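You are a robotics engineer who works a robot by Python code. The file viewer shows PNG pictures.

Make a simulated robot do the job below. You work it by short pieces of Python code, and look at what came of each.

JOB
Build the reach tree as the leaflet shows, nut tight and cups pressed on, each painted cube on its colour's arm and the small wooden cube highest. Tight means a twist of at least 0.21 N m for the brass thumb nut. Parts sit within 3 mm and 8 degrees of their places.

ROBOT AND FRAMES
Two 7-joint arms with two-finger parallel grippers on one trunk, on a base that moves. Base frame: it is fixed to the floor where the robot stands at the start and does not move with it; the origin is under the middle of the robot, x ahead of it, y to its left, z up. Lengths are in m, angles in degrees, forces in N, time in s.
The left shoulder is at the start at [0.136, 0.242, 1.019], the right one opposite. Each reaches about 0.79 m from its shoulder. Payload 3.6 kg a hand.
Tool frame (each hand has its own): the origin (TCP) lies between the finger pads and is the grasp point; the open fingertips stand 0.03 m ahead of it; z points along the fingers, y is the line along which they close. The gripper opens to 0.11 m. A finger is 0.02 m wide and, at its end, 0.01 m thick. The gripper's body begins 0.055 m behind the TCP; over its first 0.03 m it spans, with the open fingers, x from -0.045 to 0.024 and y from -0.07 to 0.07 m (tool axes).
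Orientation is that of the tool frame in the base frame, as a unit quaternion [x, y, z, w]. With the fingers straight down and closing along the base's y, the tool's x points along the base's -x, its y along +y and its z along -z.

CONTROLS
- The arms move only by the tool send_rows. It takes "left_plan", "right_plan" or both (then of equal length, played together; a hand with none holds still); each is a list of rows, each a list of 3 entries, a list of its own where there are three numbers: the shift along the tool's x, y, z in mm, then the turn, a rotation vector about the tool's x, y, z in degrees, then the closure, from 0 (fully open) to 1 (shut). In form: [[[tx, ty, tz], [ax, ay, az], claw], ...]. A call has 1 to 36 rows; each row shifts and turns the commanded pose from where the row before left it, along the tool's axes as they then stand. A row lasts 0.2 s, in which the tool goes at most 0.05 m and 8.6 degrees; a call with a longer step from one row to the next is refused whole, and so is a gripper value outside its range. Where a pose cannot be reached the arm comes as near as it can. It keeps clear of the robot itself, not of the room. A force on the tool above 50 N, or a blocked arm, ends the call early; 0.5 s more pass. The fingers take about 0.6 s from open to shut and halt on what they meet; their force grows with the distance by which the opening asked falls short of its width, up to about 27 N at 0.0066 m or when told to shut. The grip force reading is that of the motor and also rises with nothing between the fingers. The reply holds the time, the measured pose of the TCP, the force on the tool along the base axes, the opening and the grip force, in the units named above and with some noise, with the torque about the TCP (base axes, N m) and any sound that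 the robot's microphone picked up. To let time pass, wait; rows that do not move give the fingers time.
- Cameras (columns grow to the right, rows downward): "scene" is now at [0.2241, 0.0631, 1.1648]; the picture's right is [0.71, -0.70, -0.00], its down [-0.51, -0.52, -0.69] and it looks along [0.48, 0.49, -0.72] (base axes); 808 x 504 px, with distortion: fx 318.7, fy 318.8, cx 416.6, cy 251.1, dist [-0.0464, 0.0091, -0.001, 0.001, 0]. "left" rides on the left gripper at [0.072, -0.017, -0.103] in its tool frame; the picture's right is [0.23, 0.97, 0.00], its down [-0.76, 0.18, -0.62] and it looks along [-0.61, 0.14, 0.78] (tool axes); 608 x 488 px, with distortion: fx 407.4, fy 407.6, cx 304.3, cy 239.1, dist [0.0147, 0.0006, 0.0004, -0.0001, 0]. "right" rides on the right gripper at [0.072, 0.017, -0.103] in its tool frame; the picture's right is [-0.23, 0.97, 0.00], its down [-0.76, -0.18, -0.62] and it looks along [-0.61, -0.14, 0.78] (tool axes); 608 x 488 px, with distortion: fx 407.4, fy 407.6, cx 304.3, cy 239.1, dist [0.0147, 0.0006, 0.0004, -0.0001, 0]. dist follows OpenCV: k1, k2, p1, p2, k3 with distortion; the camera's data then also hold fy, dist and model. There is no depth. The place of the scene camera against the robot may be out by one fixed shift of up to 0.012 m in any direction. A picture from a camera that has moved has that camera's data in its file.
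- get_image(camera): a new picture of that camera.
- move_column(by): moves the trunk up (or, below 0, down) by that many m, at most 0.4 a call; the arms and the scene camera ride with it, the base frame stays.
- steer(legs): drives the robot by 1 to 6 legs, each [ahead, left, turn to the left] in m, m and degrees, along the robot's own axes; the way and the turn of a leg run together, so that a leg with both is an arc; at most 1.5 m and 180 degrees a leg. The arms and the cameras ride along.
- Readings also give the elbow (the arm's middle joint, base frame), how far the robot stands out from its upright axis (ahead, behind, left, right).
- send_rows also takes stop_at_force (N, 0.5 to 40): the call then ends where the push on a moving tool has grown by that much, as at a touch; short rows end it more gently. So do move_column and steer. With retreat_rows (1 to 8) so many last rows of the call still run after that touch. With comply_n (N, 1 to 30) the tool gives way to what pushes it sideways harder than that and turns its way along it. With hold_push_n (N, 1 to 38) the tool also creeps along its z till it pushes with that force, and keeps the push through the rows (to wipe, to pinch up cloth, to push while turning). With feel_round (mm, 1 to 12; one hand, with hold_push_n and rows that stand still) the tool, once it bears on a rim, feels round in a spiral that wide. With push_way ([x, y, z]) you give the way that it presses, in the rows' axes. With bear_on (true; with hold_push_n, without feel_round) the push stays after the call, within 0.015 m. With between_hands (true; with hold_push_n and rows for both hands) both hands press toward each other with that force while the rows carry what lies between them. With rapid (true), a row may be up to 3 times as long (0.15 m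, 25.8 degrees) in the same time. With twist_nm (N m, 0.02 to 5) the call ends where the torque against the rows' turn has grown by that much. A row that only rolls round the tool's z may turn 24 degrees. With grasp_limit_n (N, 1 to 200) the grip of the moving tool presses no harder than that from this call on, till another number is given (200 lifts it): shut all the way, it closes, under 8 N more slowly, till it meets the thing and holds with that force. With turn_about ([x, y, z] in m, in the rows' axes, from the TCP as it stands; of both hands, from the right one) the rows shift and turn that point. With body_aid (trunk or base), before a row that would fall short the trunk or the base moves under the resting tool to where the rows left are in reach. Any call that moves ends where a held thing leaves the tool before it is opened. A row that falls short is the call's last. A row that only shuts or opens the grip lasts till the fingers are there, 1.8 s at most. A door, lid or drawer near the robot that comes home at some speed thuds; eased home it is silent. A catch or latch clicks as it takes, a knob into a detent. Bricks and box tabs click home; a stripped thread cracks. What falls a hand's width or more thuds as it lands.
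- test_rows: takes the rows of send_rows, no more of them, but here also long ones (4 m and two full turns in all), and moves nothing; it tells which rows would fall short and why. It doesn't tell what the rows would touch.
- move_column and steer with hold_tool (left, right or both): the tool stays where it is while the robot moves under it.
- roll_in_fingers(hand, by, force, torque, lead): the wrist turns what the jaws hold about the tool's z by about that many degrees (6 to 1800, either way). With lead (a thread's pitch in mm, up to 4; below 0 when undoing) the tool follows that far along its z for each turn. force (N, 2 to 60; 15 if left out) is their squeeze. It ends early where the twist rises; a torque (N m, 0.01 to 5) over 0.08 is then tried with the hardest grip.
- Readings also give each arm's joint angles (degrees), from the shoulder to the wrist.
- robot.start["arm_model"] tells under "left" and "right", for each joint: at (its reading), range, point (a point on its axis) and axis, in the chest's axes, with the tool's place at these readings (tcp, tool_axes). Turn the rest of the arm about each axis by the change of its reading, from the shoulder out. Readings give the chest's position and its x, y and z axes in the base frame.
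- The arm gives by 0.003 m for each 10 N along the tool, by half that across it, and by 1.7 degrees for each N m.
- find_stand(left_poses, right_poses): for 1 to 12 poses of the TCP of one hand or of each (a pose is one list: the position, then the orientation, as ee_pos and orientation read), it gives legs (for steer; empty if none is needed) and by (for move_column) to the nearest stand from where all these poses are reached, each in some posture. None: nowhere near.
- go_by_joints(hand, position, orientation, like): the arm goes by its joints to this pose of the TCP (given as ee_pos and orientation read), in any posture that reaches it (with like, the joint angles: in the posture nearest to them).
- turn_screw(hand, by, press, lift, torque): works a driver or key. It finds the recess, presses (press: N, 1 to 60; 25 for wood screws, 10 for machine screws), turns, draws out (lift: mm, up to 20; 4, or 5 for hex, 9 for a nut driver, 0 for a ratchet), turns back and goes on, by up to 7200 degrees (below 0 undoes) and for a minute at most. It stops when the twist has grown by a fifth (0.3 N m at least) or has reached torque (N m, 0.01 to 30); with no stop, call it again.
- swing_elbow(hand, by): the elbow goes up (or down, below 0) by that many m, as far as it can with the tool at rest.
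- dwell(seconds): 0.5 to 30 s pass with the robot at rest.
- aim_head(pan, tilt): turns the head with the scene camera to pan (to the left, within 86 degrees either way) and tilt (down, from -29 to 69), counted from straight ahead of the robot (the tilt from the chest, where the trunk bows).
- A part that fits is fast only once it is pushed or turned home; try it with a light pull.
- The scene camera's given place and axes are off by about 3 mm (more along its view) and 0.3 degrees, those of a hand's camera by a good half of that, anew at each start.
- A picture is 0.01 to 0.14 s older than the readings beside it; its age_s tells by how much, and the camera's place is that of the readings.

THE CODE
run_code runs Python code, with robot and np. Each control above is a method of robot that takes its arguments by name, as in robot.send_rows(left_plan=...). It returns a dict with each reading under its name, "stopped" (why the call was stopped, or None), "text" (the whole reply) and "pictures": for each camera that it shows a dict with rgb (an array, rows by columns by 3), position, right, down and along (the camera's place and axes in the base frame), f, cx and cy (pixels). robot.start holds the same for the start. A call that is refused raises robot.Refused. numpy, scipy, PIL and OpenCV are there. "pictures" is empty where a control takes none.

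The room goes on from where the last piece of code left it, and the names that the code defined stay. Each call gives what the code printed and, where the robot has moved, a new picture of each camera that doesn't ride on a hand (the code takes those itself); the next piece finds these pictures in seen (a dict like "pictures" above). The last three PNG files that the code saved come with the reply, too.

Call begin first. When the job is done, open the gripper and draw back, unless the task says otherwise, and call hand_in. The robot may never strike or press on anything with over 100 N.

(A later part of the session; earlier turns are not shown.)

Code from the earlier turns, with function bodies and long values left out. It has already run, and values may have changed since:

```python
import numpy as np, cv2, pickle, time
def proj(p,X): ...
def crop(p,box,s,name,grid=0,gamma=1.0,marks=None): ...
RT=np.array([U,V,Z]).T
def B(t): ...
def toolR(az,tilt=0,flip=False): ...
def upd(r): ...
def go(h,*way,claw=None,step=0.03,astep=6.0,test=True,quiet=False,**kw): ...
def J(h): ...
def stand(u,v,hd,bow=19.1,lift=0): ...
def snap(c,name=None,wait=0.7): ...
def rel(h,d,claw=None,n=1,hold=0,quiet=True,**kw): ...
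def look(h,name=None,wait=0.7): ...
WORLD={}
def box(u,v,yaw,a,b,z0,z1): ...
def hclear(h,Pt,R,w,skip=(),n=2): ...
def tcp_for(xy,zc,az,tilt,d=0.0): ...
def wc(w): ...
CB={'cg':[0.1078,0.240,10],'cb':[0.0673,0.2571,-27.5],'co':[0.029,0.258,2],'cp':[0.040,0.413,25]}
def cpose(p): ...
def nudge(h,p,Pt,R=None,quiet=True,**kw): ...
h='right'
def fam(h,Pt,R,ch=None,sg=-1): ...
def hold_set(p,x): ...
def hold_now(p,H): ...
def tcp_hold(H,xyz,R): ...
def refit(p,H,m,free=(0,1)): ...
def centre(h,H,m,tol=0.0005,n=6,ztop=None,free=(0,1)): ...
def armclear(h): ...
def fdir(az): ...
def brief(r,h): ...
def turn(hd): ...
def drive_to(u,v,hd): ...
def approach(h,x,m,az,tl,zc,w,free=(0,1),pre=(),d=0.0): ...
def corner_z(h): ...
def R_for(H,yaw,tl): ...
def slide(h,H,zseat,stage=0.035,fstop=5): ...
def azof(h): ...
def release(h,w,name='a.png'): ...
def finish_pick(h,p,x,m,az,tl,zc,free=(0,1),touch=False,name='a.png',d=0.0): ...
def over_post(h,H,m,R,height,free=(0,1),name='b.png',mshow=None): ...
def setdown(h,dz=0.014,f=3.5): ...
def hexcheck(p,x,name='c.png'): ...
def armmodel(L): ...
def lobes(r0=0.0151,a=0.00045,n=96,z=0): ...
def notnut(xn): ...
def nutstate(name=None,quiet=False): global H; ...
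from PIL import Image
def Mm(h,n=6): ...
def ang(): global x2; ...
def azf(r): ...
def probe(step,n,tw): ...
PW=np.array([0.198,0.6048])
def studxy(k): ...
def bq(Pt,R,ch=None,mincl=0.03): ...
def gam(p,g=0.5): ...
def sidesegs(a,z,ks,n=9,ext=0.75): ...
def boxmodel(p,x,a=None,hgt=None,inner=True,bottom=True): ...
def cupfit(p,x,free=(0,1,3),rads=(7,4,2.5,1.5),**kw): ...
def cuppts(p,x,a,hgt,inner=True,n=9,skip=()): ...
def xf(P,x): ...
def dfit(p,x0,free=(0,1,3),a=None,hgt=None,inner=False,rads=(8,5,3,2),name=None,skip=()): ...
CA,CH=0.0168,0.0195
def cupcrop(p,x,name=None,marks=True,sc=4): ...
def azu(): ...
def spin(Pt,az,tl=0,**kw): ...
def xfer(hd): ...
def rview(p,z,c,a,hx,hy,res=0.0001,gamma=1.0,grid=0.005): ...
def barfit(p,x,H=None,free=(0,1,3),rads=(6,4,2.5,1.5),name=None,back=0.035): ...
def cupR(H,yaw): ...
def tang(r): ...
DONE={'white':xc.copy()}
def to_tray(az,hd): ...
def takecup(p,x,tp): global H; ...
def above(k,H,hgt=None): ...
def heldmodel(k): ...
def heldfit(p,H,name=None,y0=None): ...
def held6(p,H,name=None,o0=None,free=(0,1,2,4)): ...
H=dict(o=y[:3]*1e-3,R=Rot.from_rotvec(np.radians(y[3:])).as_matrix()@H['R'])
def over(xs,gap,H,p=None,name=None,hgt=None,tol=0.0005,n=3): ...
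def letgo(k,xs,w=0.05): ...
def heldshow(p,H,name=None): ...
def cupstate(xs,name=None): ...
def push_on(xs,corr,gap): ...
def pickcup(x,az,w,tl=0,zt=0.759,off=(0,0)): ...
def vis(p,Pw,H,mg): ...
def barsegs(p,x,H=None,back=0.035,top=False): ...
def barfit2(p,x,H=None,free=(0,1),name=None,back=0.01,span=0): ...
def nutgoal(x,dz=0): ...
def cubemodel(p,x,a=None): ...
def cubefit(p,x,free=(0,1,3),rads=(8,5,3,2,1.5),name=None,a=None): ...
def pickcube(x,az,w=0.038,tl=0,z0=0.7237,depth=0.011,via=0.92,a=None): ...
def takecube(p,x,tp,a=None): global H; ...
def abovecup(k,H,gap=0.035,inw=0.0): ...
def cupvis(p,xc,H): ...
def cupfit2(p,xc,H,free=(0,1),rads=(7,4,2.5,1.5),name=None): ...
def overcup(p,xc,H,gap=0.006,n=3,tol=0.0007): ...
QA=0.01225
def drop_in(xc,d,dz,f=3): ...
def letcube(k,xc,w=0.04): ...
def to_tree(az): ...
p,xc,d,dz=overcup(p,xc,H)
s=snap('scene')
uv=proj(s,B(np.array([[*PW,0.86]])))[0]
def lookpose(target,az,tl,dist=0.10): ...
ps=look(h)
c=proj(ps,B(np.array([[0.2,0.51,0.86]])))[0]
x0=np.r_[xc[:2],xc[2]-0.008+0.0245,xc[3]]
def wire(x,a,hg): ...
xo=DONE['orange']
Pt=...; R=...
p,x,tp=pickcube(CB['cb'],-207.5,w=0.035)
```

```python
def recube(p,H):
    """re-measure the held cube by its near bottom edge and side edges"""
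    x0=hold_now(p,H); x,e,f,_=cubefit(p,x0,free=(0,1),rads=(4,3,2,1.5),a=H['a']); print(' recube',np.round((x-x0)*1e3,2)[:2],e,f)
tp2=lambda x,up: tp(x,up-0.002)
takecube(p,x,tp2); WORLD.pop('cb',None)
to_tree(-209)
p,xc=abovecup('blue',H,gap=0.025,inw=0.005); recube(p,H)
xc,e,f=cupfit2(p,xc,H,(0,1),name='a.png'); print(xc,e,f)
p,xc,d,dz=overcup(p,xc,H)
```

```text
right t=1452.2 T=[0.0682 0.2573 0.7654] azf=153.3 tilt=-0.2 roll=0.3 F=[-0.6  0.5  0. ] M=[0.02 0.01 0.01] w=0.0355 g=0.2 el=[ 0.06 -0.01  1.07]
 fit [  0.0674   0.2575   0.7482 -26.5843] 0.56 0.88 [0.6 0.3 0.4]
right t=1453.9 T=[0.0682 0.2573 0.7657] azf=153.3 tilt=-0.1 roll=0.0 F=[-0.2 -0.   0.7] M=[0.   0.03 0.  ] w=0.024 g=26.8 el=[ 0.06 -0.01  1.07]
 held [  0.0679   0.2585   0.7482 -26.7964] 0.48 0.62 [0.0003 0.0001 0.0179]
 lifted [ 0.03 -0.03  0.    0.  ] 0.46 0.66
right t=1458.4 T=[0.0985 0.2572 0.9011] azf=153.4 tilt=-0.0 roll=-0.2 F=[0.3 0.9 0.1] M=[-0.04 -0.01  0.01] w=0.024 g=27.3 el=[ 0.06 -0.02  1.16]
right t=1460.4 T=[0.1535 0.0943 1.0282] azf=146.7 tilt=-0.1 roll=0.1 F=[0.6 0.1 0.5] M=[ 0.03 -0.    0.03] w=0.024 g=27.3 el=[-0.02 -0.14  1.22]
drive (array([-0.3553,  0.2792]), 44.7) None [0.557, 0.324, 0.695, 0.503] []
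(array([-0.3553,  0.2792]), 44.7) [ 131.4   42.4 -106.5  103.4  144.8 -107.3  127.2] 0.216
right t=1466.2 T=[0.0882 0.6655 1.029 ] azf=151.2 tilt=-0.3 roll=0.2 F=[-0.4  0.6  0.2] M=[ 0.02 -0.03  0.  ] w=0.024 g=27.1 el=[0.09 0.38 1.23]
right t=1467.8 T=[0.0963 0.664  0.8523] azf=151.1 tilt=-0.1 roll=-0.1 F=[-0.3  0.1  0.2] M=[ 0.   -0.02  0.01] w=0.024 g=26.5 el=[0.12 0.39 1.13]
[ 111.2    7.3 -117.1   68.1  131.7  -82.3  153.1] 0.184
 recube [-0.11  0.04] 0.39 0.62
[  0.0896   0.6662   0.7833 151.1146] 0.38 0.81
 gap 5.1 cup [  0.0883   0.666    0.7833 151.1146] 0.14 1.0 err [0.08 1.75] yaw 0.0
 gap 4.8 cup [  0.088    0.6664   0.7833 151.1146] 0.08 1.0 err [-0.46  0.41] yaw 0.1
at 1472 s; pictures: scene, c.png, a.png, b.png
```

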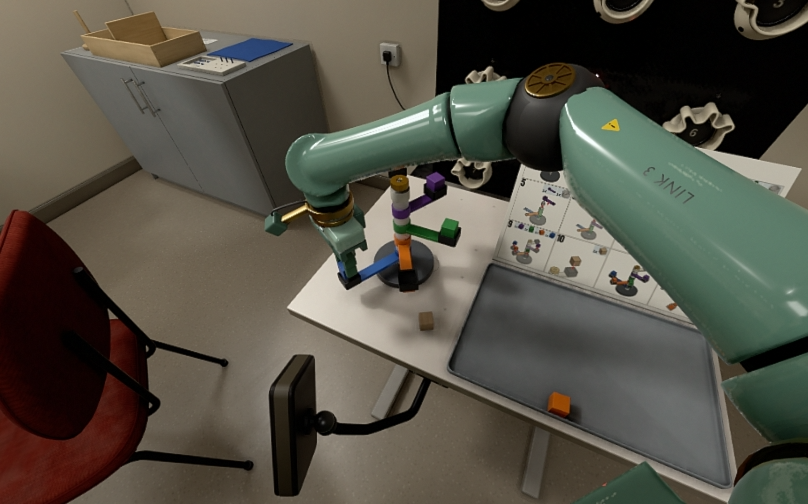

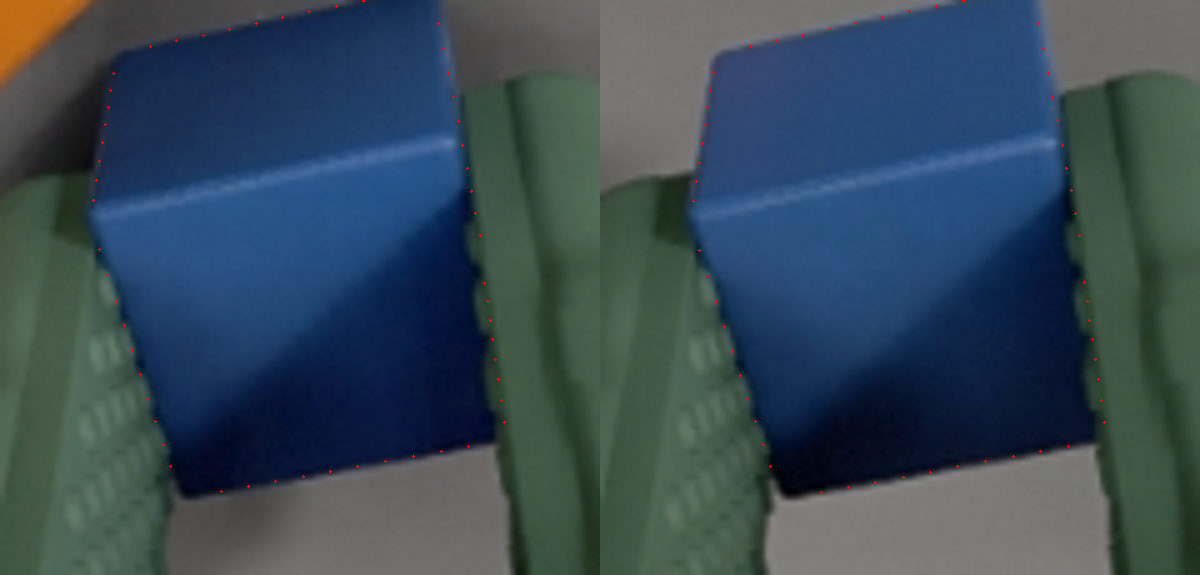

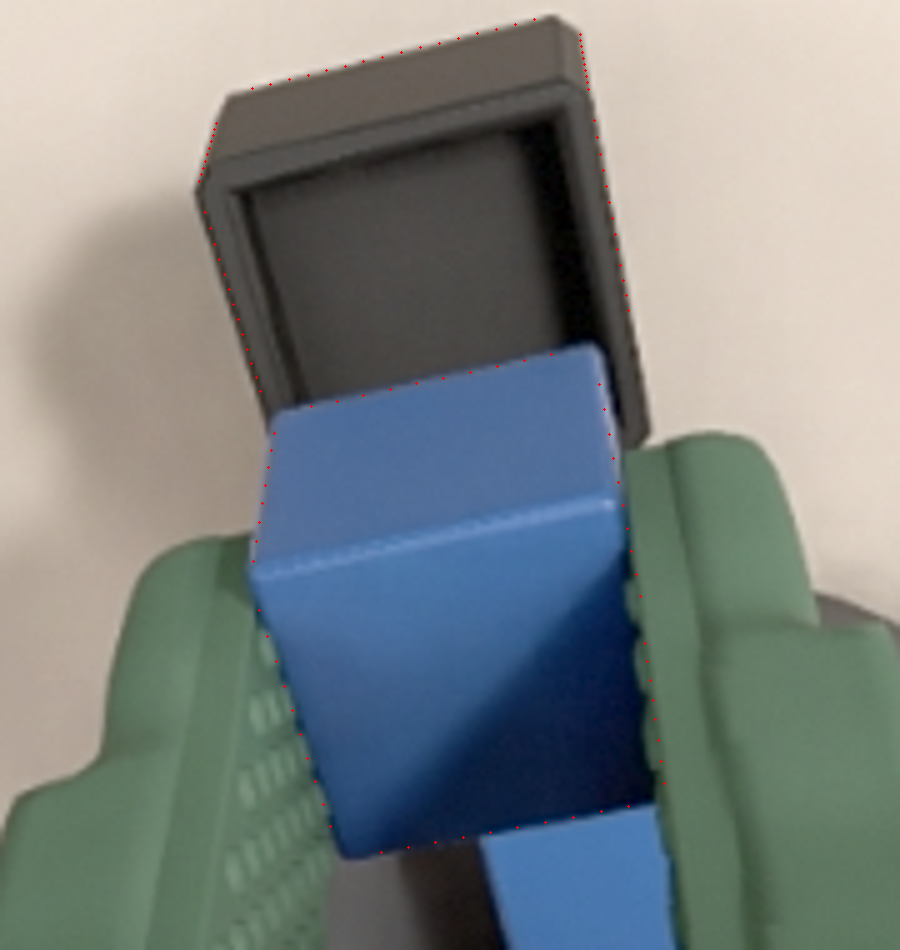

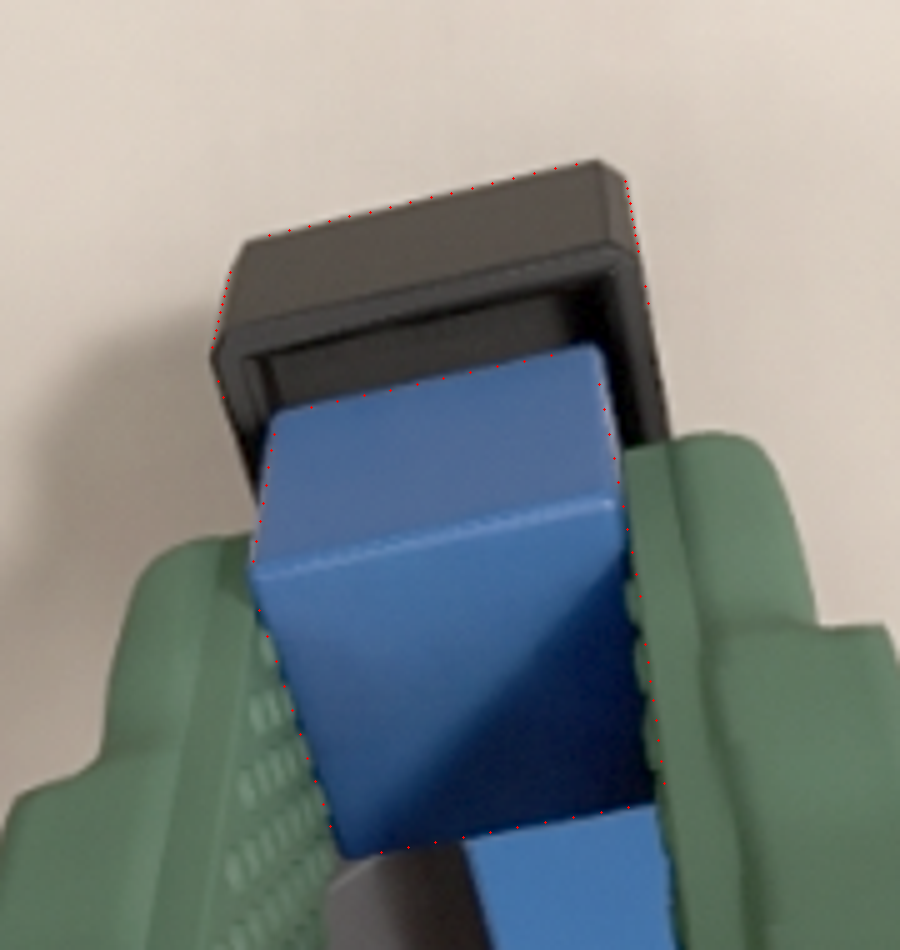

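```python
p,dep,r=drop_in(xc,d,dz)
if dep>0.005 and 'pop' not in r['text']:
    p=letcube('blue',xc); WORLD['qblue']=[box(xc[0],xc[1],xc[3],0.0125,0.0125,xc[2],xc[2]+0.018)]
    go(h,([0.088,0.665,0.96],None),([0.09,0.63,1.03],toolR(-185,0,True)))
    to_tray(-178,0)
    p,x,tp=pickcube(CB['co'],-178,w=0.038)
```

```text
right t=1475.3 T=[0.0891 0.6653 0.8177] azf=151.1 tilt=-0.1 roll=-0.1 F=[ 1.  -0.   0.7] M=[-0.01  0.02 -0.04] w=0.024 g=27.1 el=[0.11 0.4  1.11] | stopped in row 16 (right hand): the force on the tool changed by as much as was asked
 depth 7.8 F [ 0.  0. -0.] err [0.52 0.36] 0.06 1.0
right t=1477.1 T=[0.0888 0.6658 0.8174] azf=151.1 tilt=-0.1 roll=-0.1 F=[-0.1 -0.  -0. ] M=[ 0.    0.01 -0.02] w=0.04 g=0.1 el=[0.11 0.4  1.11]
 cube [  0.0873   0.6658   0.7993 151.8127] 0.61 0.97 cup [  0.0879   0.6664   0.7833 151.1428] 0.07 1.0 off [-0.6 -0.6]
right t=1479.0 T=[0.0888 0.6648 0.8677] azf=151.0 tilt=-0.1 roll=0.0 F=[ 0.1  0.5 -0.4] M=[ 0.   -0.02  0.01] w=0.04 g=0.1 el=[0.12 0.39 1.14]
right t=1482.0 T=[0.092  0.6308 1.0317] azf=175.1 tilt=0.1 roll=0.2 F=[ 0.   0.  -0.5] M=[ 0.01 -0.    0.01] w=0.04 g=0.0 el=[0.13 0.35 1.22]
right t=1484.2 T=[0.1397 0.4983 1.0274] azf=-132.1 tilt=0.2 roll=0.1 F=[0.5 0.8 1. ] M=[-0.01 -0.    0.04] w=0.04 g=0.0 el=[0.19 0.22 1.19]
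drive (array([-0.356 ,  0.2812]), 0.0) None [0.561, 0.303, 0.695, 0.495] []
[ 122.9   41.8  -95.3  101.9  145.3 -116.6   96.3] 0.248
right t=1490.3 T=[0.0268 0.257  0.9221] azf=-177.8 tilt=-0.2 roll=-0.2 F=[ 0.1 -0.4  0.1] M=[-0.01  0.    0.01] w=0.038 g=0.0 el=[ 0.05 -0.03  1.16]
right t=1491.5 T=[0.0312 0.2579 0.8143] azf=-178.3 tilt=0.0 roll=-0.1 F=[-0.3  0.3 -0.1] M=[-0.01  0.    0.01] w=0.038 g=0.0 el=[ 0.05 -0.02  1.08]
[ 100.2   15.7 -106.   114.5  107.1  -90.8  125.5] 0.225
 fit [0.0285 0.2576 0.7482 5.6267] 0.46 0.79
 fit [0.0287 0.2578 0.7482 4.4217] 0.52 0.89 [-1.3  1.1 18.9]
at 1494 s; pictures: scene, b.png, a.png
```

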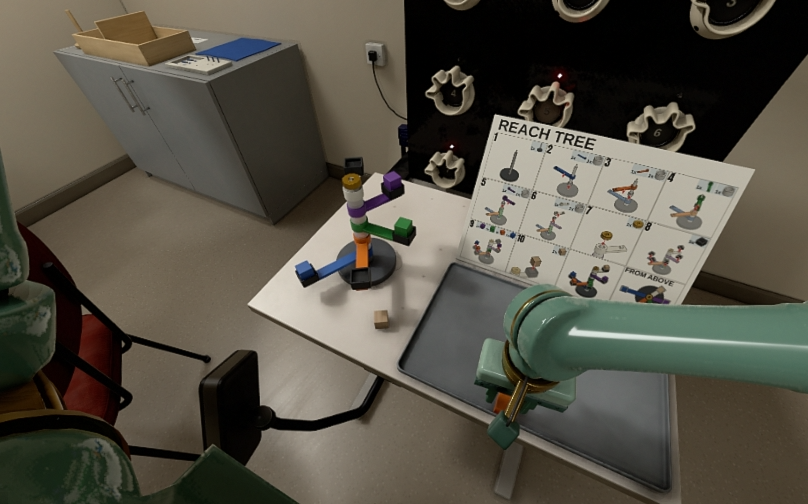

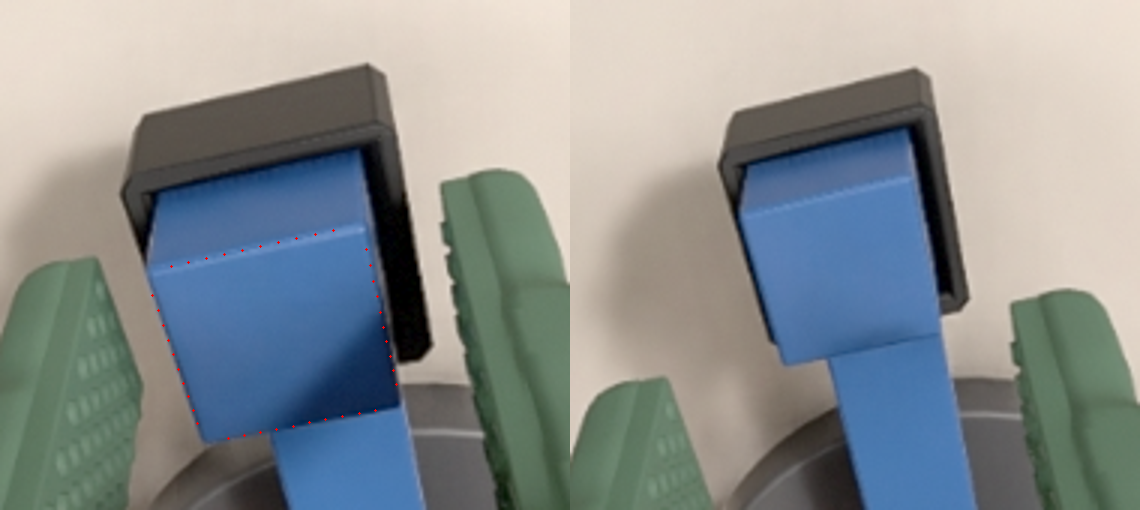

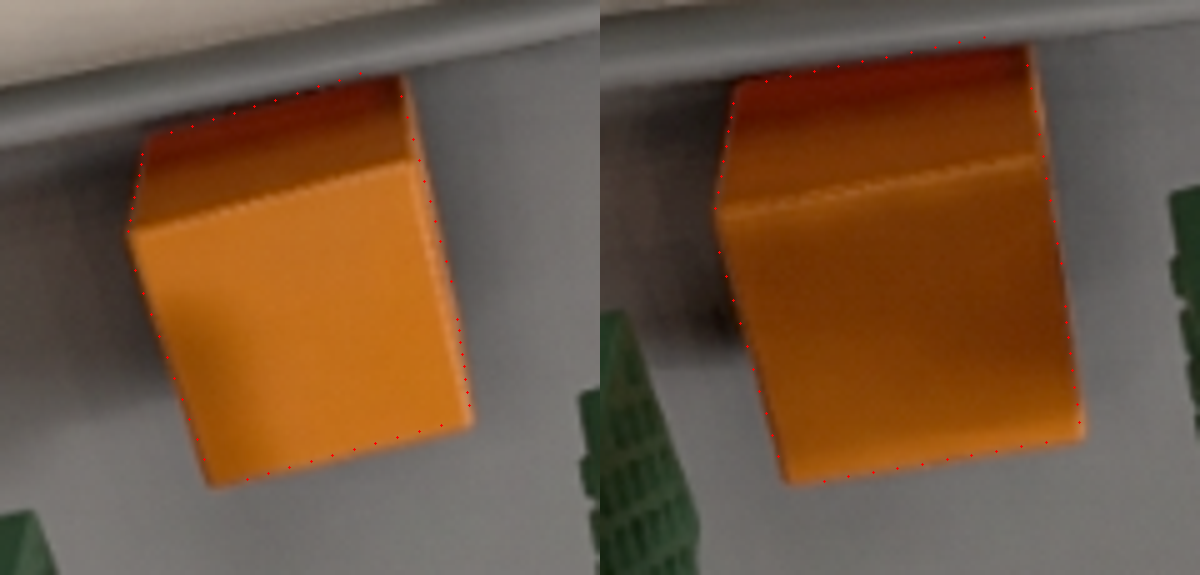

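```python
tp2=lambda x,up: tp(x,up-0.0015)
takecube(p,x,tp2); WORLD.pop('co',None)
to_tree(-149)
p,xc=abovecup('orange',H,gap=0.025,inw=0.005); recube(p,H)
xc,e,f=cupfit2(p,xc,H,(0,1),name='a.png'); print(xc,e,f)
p,xc,d,dz=overcup(p,xc,H)
```

```text
right t=1495.8 T=[0.0295 0.2568 0.7658] azf=-175.3 tilt=0.0 roll=-0.1 F=[0.4 0.1 0.4] M=[ 0.    0.   -0.02] w=0.038 g=0.1 el=[ 0.05 -0.02  1.04]
 fit [0.0282 0.2577 0.7482 5.5121] 0.62 0.79 [0.3 0.3 0.7]
right t=1497.5 T=[0.0298 0.2581 0.7664] azf=-175.3 tilt=-0.3 roll=-0.1 F=[0.  0.  0.1] M=[0.04 0.03 0.03] w=0.024 g=26.7 el=[ 0.05 -0.02  1.05]
 held [0.0284 0.2589 0.7482 4.6665] 0.22 0.41 [0.0016 0.0002 0.0193]
 lifted [ 1.35 -0.04  0.    0.  ] 0.58 0.61
right t=1502.4 T=[0.1027 0.2584 0.8994] azf=-175.2 tilt=0.0 roll=-0.1 F=[-0.2  1.  -0.5] M=[ 0.    0.01 -0.01] w=0.024 g=26.8 el=[ 0.05 -0.02  1.13]
right t=1504.7 T=[0.1467 0.077  1.0284] azf=165.1 tilt=0.1 roll=0.2 F=[ 0.2 -0.2 -1.2] M=[0.02 0.01 0.02] w=0.024 g=27.3 el=[-0.02 -0.15  1.2 ]
drive (array([-0.3542,  0.2788]), 44.599999999999994) None [0.558, 0.325, 0.695, 0.502] []
(array([-0.3542,  0.2788]), 44.599999999999994) [ 126.3   42.9 -100.1  103.   144.9 -112.5  110.4] 0.201
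right t=1510.0 T=[0.1034 0.5498 1.0298] azf=-149.2 tilt=-0.1 roll=0.1 F=[-0.7 -0.1  0.1] M=[-0.02 -0.    0.02] w=0.024 g=26.7 el=[0.17 0.27 1.21]
right t=1511.5 T=[0.1095 0.5516 0.8882] azf=-149.2 tilt=-0.1 roll=-0.1 F=[-0.1 -0.4  0.5] M=[-0.03 -0.02 -0.02] w=0.0237 g=26.9 el=[0.18 0.27 1.13]
[ 108.4   31.8 -102.2   98.9  122.1  -95.9  109.1] 0.15
 recube [-0.29 -0.21] 0.3 0.57
[   0.1035    0.5489    0.8205 -149.0059] 0.37 1.0
 gap 7.4 cup [   0.104     0.5487    0.8205 -149.0059] 0.26 1.0 err [1.1  0.62] yaw -0.5
 gap 5.6 cup [   0.1034    0.549     0.8205 -149.0059] 0.29 1.0 err [-0.14 -0.19] yaw 0.1
at 1515 s; pictures: scene, c.png, a.png, b.png
```

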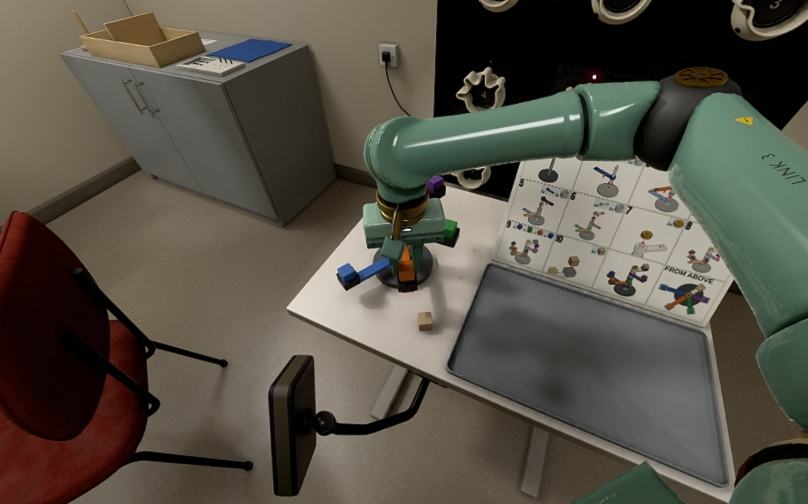

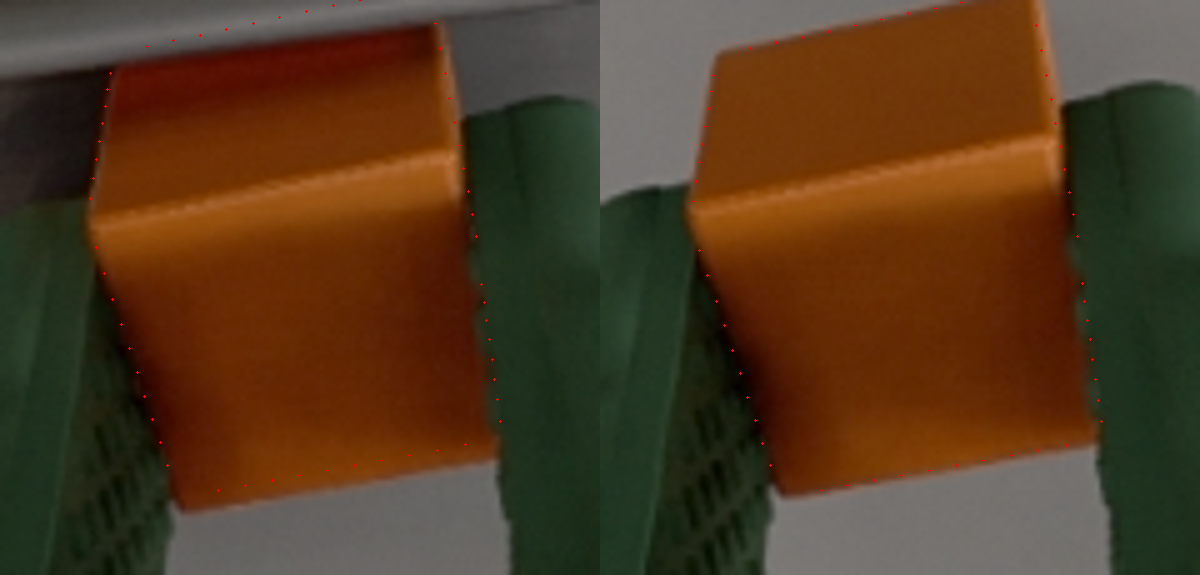

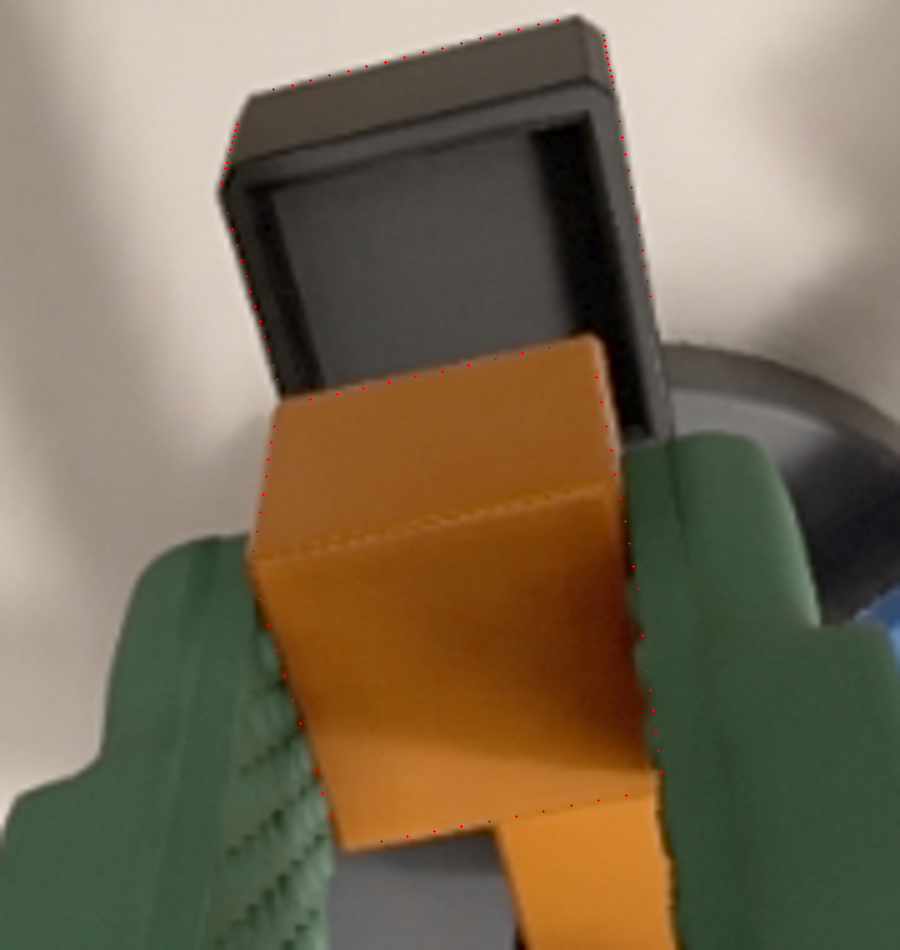

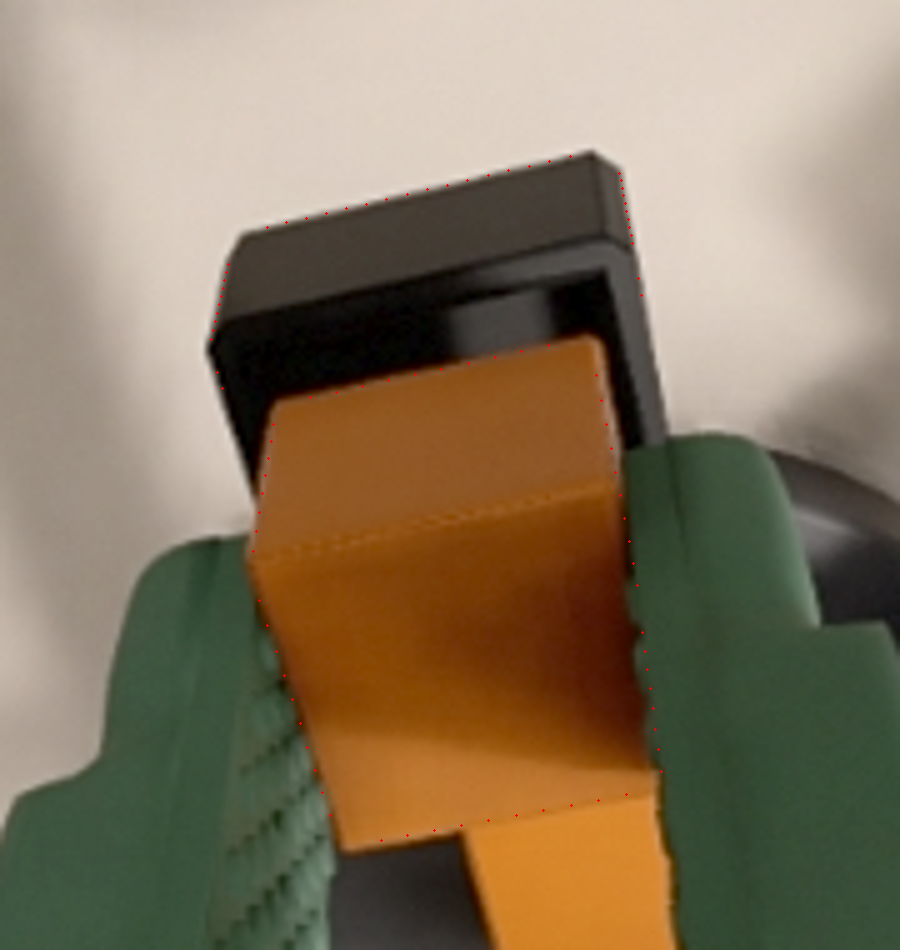

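```python
p,dep,r=drop_in(xc,d,dz)
if dep>0.005 and 'pop' not in r['text']:
    p=letcube('orange',xc)
x=[0.084,0.504,30]
for tl in (18,22):
    R=toolR(30,tl,True); zt=(RT.T@R)[:,2]; Pt=np.r_[x[:2],0.739]-zt*0.025
    for up,back in ((0,0),(0.02,0.007),(0.05,0.018),(0.10,0.03),(0.16,0.03),(0.25,0.02)):
        Q=Pt+[0,0,up]-back*fdir(30); print(tl,np.round(Q,3),bq(Q,R,stand(-0.356,0.279,38,13.1,0.074)),hclear(h,Q,R,0.038,skip=('cw',)))
    xw=DONE['white']; R=toolR(31,tl,True); Q=np.r_[xw[:2],xw[2]+0.012]-(RT.T@R)[:,2]*0.025; print('place',bq(Q,R),hclear(h,Q,R,0.038,skip=('cupwhite',)))
```

```text
right t=1517.4 T=[0.1058 0.5492 0.8614] azf=-149.1 tilt=-0.6 roll=-0.2 F=[ 0.  -0.9 -0.9] M=[-0.05 -0.03 -0.02] w=0.0237 g=27.1 el=[0.18 0.28 1.11] | stopped in row 9 (right hand): the force on the tool changed by as much as was asked
 depth 1.8 F [ 0.7 -0.7 -0.6] err [-0.21 -1.05] 0.34 1.0
18 [0.077 0.5   0.763] ([92, 26, -109, 111, 79, -89, -51], 33) [(25.1, 'body', 'cuporange'), (29.4, 'body', 'qorange')]
18 [0.071 0.497 0.783] ([100, 25, -114, 114, 83, -86, -48], 30) [(30.8, 'fing', 'cuporange'), (33.3, 'fing', 'torange')]
18 [0.062 0.491 0.813] ([109, 23, -119, 118, 87, -82, -45], 26) [(33.1, 'fing', 'cuporange'), (36.2, 'fing', 'torange')]
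18 [0.051 0.485 0.863] ([125, 19, -126, 124, 94, -73, -45], 20) [(45.6, 'fing', 'cuporange'), (46.6, 'fing', 'qorange')]
18 [0.051 0.485 0.923] ([138, 18, -127, 125, 106, -68, -52], 19) [(75.1, 'fing', 'qorange'), (87.7, 'fing', 'cuporange')]
18 [0.06  0.49  1.013] ([146, 23, -119, 121, 125, -78, -62], 23) [(150.0, 'fing', 'qgreen'), (152.9, 'fing', 'qorange')]
place ([108, 24, -90, 68, 110, -102, -90], 47) [(24.6, 'fing', 'twhite'), (36.8, 'fing', 'qpurple')]
22 [0.076 0.499 0.762] ([96, 24, -115, 113, 75, -87, -45], 31) [(30.0, 'fing', 'rim'), (30.9, 'body', 'cuporange')]
22 [0.07  0.496 0.782] ([99, 24, -115, 116, 78, -88, -43], 28) [(32.8, 'fing', 'cuporange'), (34.7, 'fing', 'torange')]
22 [0.06  0.49  0.812] ([109, 22, -120, 121, 82, -85, -40], 23) [(32.9, 'fing', 'cuporange'), (36.0, 'fing', 'torange')]
22 [0.05  0.484 0.862] ([125, 18, -126, 126, 90, -76, -38], 18) [(45.8, 'fing', 'cuporange'), (46.5, 'fing', 'qorange')]
22 [0.05  0.484 0.922] ([142, 15, -130, 127, 100, -64, -46], 17) [(75.6, 'fing', 'qorange'), (88.4, 'fing', 'cuporange')]
22 [0.059 0.489 1.012] ([147, 23, -119, 123, 120, -78, -57], 21) [(150.6, 'fing', 'qgreen'), (152.4, 'fing', 'qorange')]
place ([108, 25, -90, 73, 105, -99, -87], 48) [(24.1, 'fing', 'twhite'), (36.6, 'fing', 'qpurple')]
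at 1518 s; pictures: scene, a.png
```

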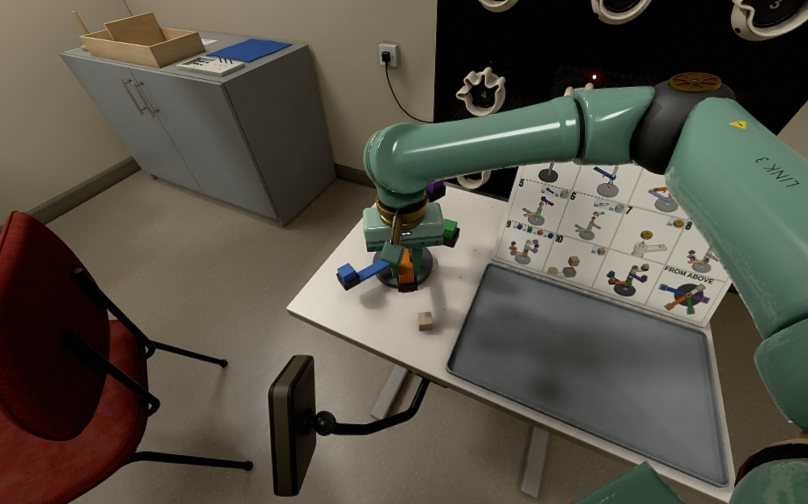

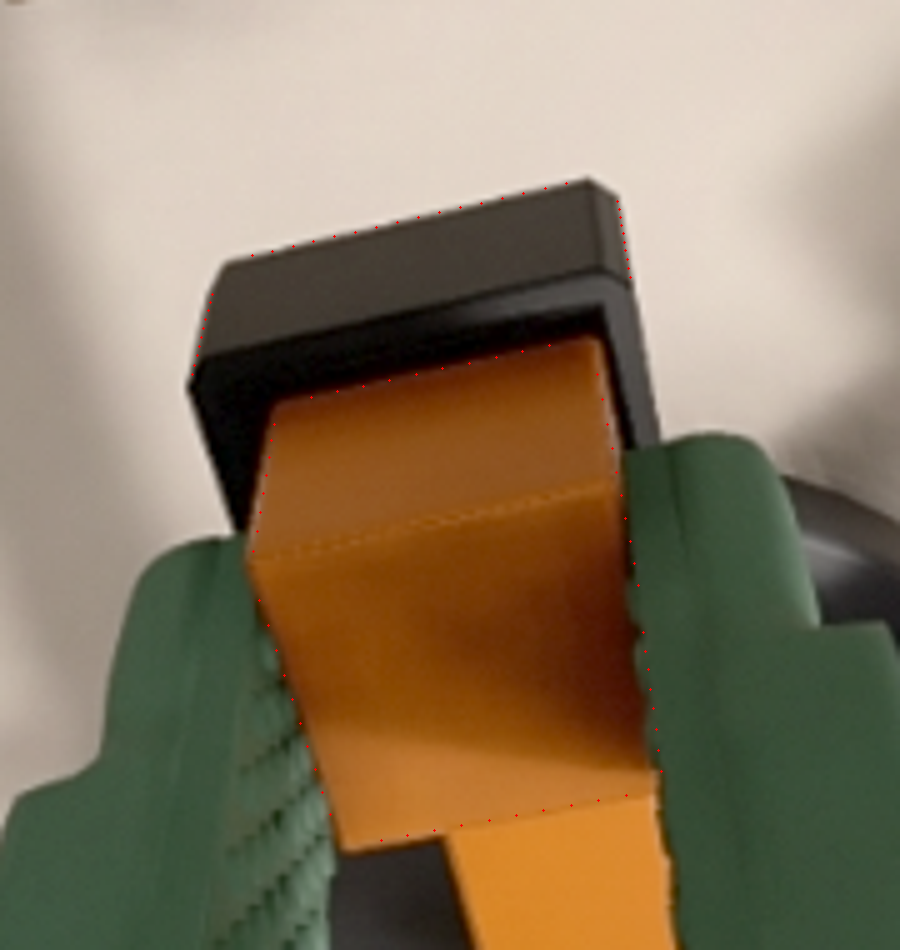

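```python
rel(h,[-0.0003,-0.001,0.0005],hold=1)
p=look(h); xq=hold_now(p,H); xc2,e,ff=cupfit2(p,xc,H,rads=(4,3,2,1.5)); d=(xc2-xq)[:2]; print(np.round(d*1e3,2))
r=rel(h,[d[0]*0.7,d[1]*0.7,-0.010],n=10,stop_at_force=3,quiet=False)
p=look(h); xq=hold_now(p,H); xc2,e,ff=cupfit2(p,xc,H,rads=(4,3,2,1.5),name='a.png'); dep=xc[2]-(xq[2]-H['hgt']); print('depth',dep*1e3,np.round((xc2-xq)[:2]*1e3,2))
if dep>0.005 and 'pop' not in r['text']:
    p=letcube('orange',xc)
```

```text
[-0.18 -0.2 ]
right t=1521.4 T=[0.1017 0.5483 0.8558] azf=-149.1 tilt=-0.6 roll=-0.2 F=[0.8 0.1 1.9] M=[-0.01 -0.03 -0.01] w=0.0237 g=26.9 el=[0.18 0.28 1.11] | stopped in row 8 (right hand): the force on the tool changed by as much as was asked
depth 7.853668310562556 [0.62 0.23]
right t=1523.3 T=[0.102  0.5485 0.8561] azf=-149.1 tilt=-0.4 roll=-0.2 F=[ 0.1 -0.1  0.4] M=[ 0.02 -0.01  0.  ] w=0.0398 g=0.1 el=[0.18 0.27 1.11]
 cube [   0.104     0.5495    0.8365 -149.1589] 0.5 0.65 cup [   0.1037    0.5491    0.8205 -149.4367] 0.35 1.0 off [0.3 0.4]
right t=1525.3 T=[0.1044 0.5489 0.9048] azf=-149.1 tilt=-0.4 roll=-0.2 F=[0.4 0.2 0.3] M=[ 0.03 -0.    0.02] w=0.0398 g=0.1 el=[0.18 0.27 1.14]
at 1526 s; pictures: scene, a.png, b.png
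```

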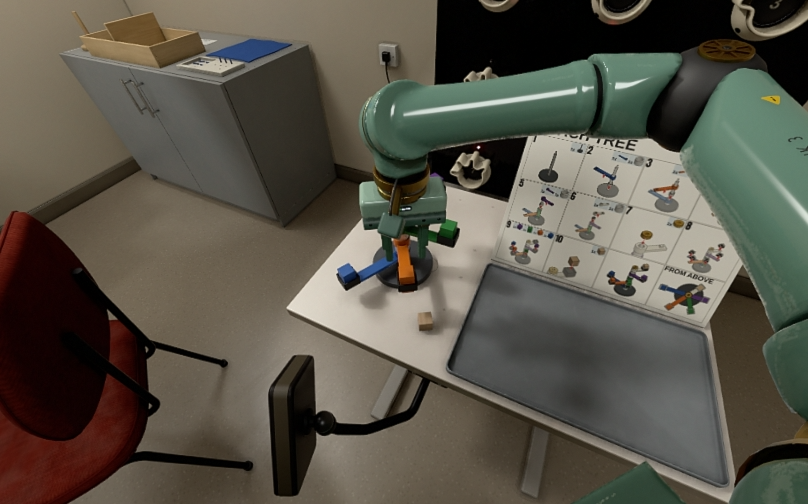

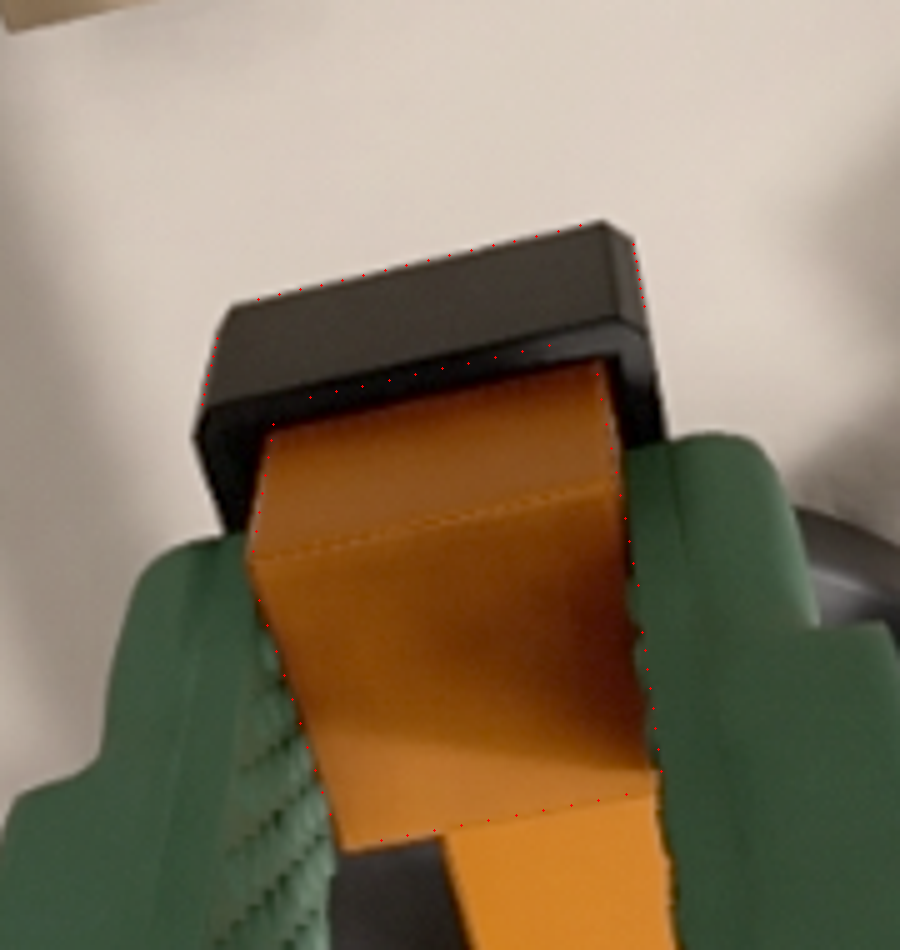

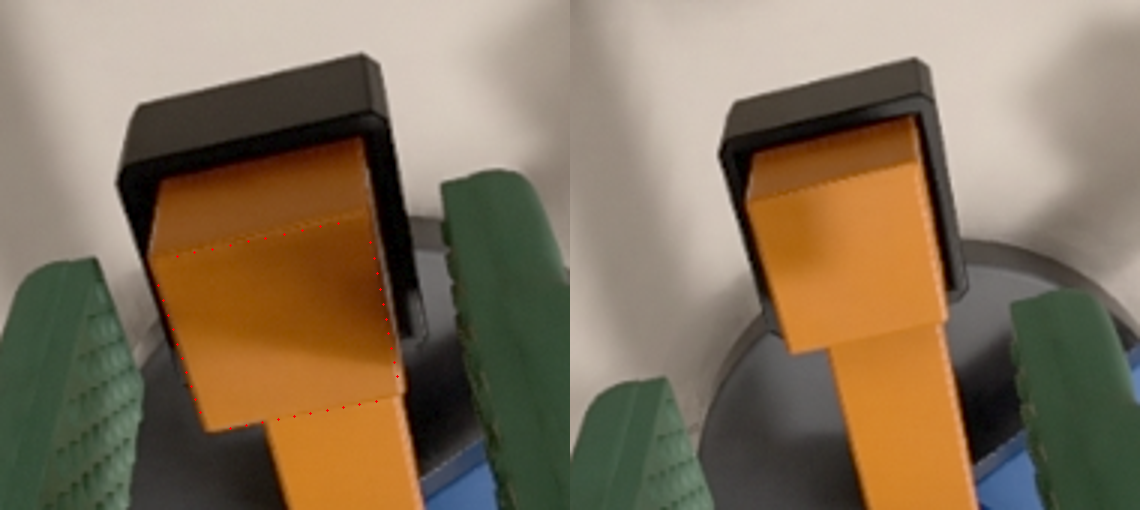

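```python
go(h,([0.104,0.545,0.97],None),([0.11,0.52,1.03],None))
spin([0.12,0.50,1.03],30,0,claw=wc(0.038)); turn(38)
R=toolR(30,18,True); x=np.array([0.084,0.504,0.72+2*QA,30.])
def tpw(x,up):
    R=toolR(x[3],18,True); return np.r_[x[:2]-min(0.35*up,0.03)*fdir(x[3])[:2],x[2]-0.005+up]-(RT.T@R)[:,2]*0.0245,R
go(h,([0.07,0.47,1.0],R),tpw(x,0.16),tpw(x,0.09),tpw(x,0.05)); print(J(h),armclear(h))
p=look(h); Image.fromarray(p['rgb']).save('b.png')
x,e,f,i1=cubefit(p,x,name='a.png'); print(x,e,f)
```

```text
right t=1527.7 T=[0.1093 0.5193 1.0304] azf=-149.1 tilt=-0.5 roll=-0.1 F=[-0.1  0.4  1.1] M=[-0.04  0.03  0.  ] w=0.0398 g=0.0 el=[0.17 0.24 1.21]
right t=1534.1 T=[0.1217 0.4999 1.029 ] azf=29.8 tilt=-0.3 roll=-0.2 F=[-0.2  0.5  0.2] M=[-0.04 -0.01  0.01] w=0.0378 g=0.2 el=[0.19 0.23 1.13]
drive (array([-0.3584,  0.2837]), 37.9) None [0.588, 0.328, 0.696, 0.488] []
right t=1539.1 T=[0.0642 0.4932 0.8121] azf=30.2 tilt=18.0 roll=-0.4 F=[ 0.5 -0.4 -0.4] M=[-0.   -0.01 -0.03] w=0.0378 g=0.0 el=[0.14 0.21 0.95]
[  69.5   27.9  -76.1  117.8   87.9 -124.8  -48.1] 0.111
[ 0.0844  0.5042  0.7445 28.8867] 0.35 0.93
at 1540 s; pictures: scene, b.png, a.png
```

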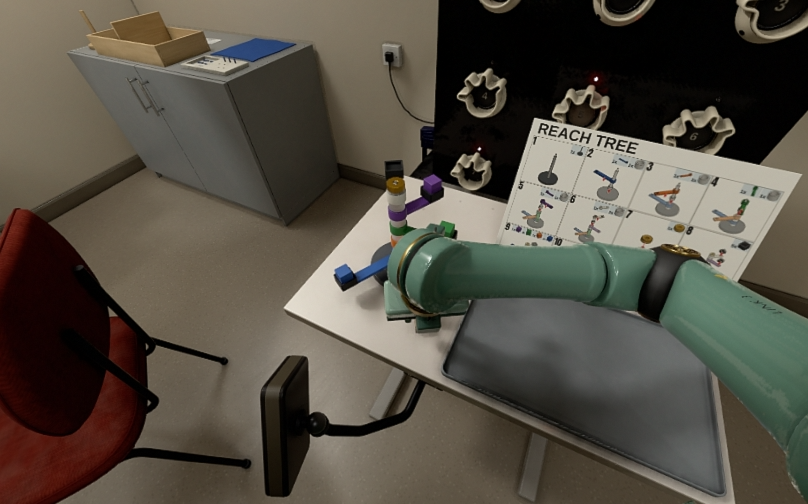

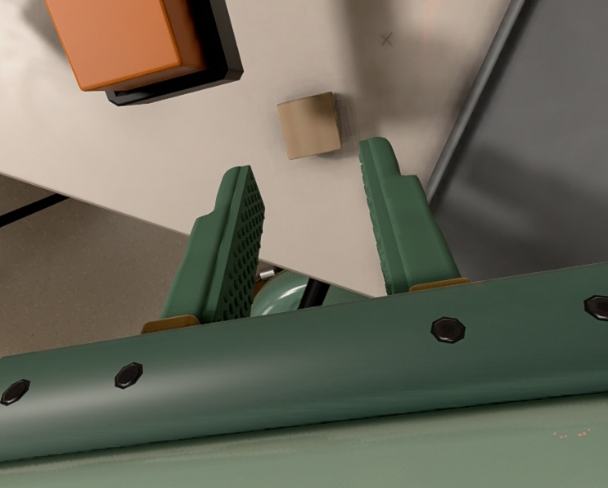

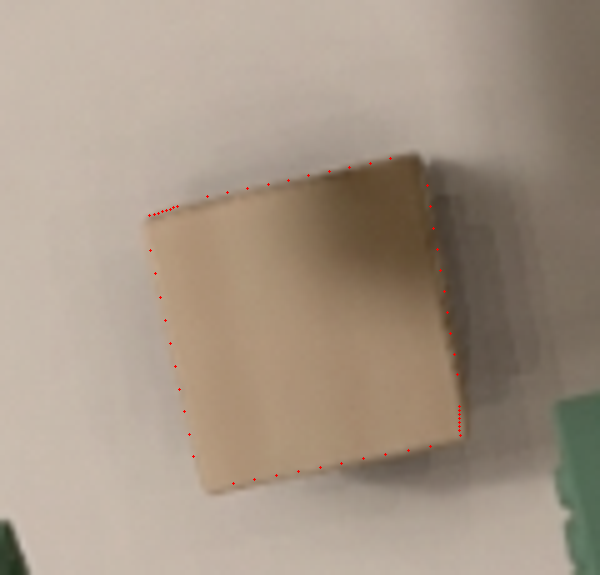

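```python
r=upd(robot.swing_elbow(hand=h,by=0.08)); brief(r,h); print(J(h))
p=look(h); x,e,f,_=cubefit(p,x,rads=(5,3,2,1.5)); 
nudge(h,p,*tpw(x,0.018))
p=look(h); x,e,f,i2=cubefit(p,x,rads=(5,3,2,1.5),name='a.png'); print(x,e,f,np.round((cpose(p)[0]-tpw(x,0.018)[0])*1e3,1))
r=nudge(h,p,*tpw(x,0.0),step=0.003,stop_at_force=4,quiet=False)
p=look(h); x,e,f,i2=cubefit(p,x,rads=(5,3,2,1.5),name='b.png'); off=cpose(p)[0]-tpw(x,0)[0]; print(x,e,f,np.round(off*1e3,1),'corner',corner_z(h))
```

```text
right t=1540.8 T=[0.0638 0.4931 0.8122] azf=30.0 tilt=18.1 roll=-0.1 F=[0.3 0.5 0.8] M=[0.01 0.03 0.02] w=0.0378 g=0.1 el=[0.17 0.22 1.03]
[  88.9   28.9  -97.   118.1   87.5 -104.8  -46.7]
[ 0.0842  0.5047  0.7445 29.7295] 0.37 0.79 [0.1 0.2 0.2]
right t=1545.3 T=[0.0786 0.4988 0.762 ] azf=29.6 tilt=18.0 roll=-0.0 F=[ 0.  -0.7 -0.2] M=[0.   0.01 0.  ] w=0.0378 g=0.2 el=[0.16 0.22 1.  ]
[ 0.0836  0.505   0.7445 30.4407] 0.53 0.86 [ 1.1 -0.1  0.7] corner 0.7304781098902856
at 1546 s; pictures: scene, a.png, b.png
```

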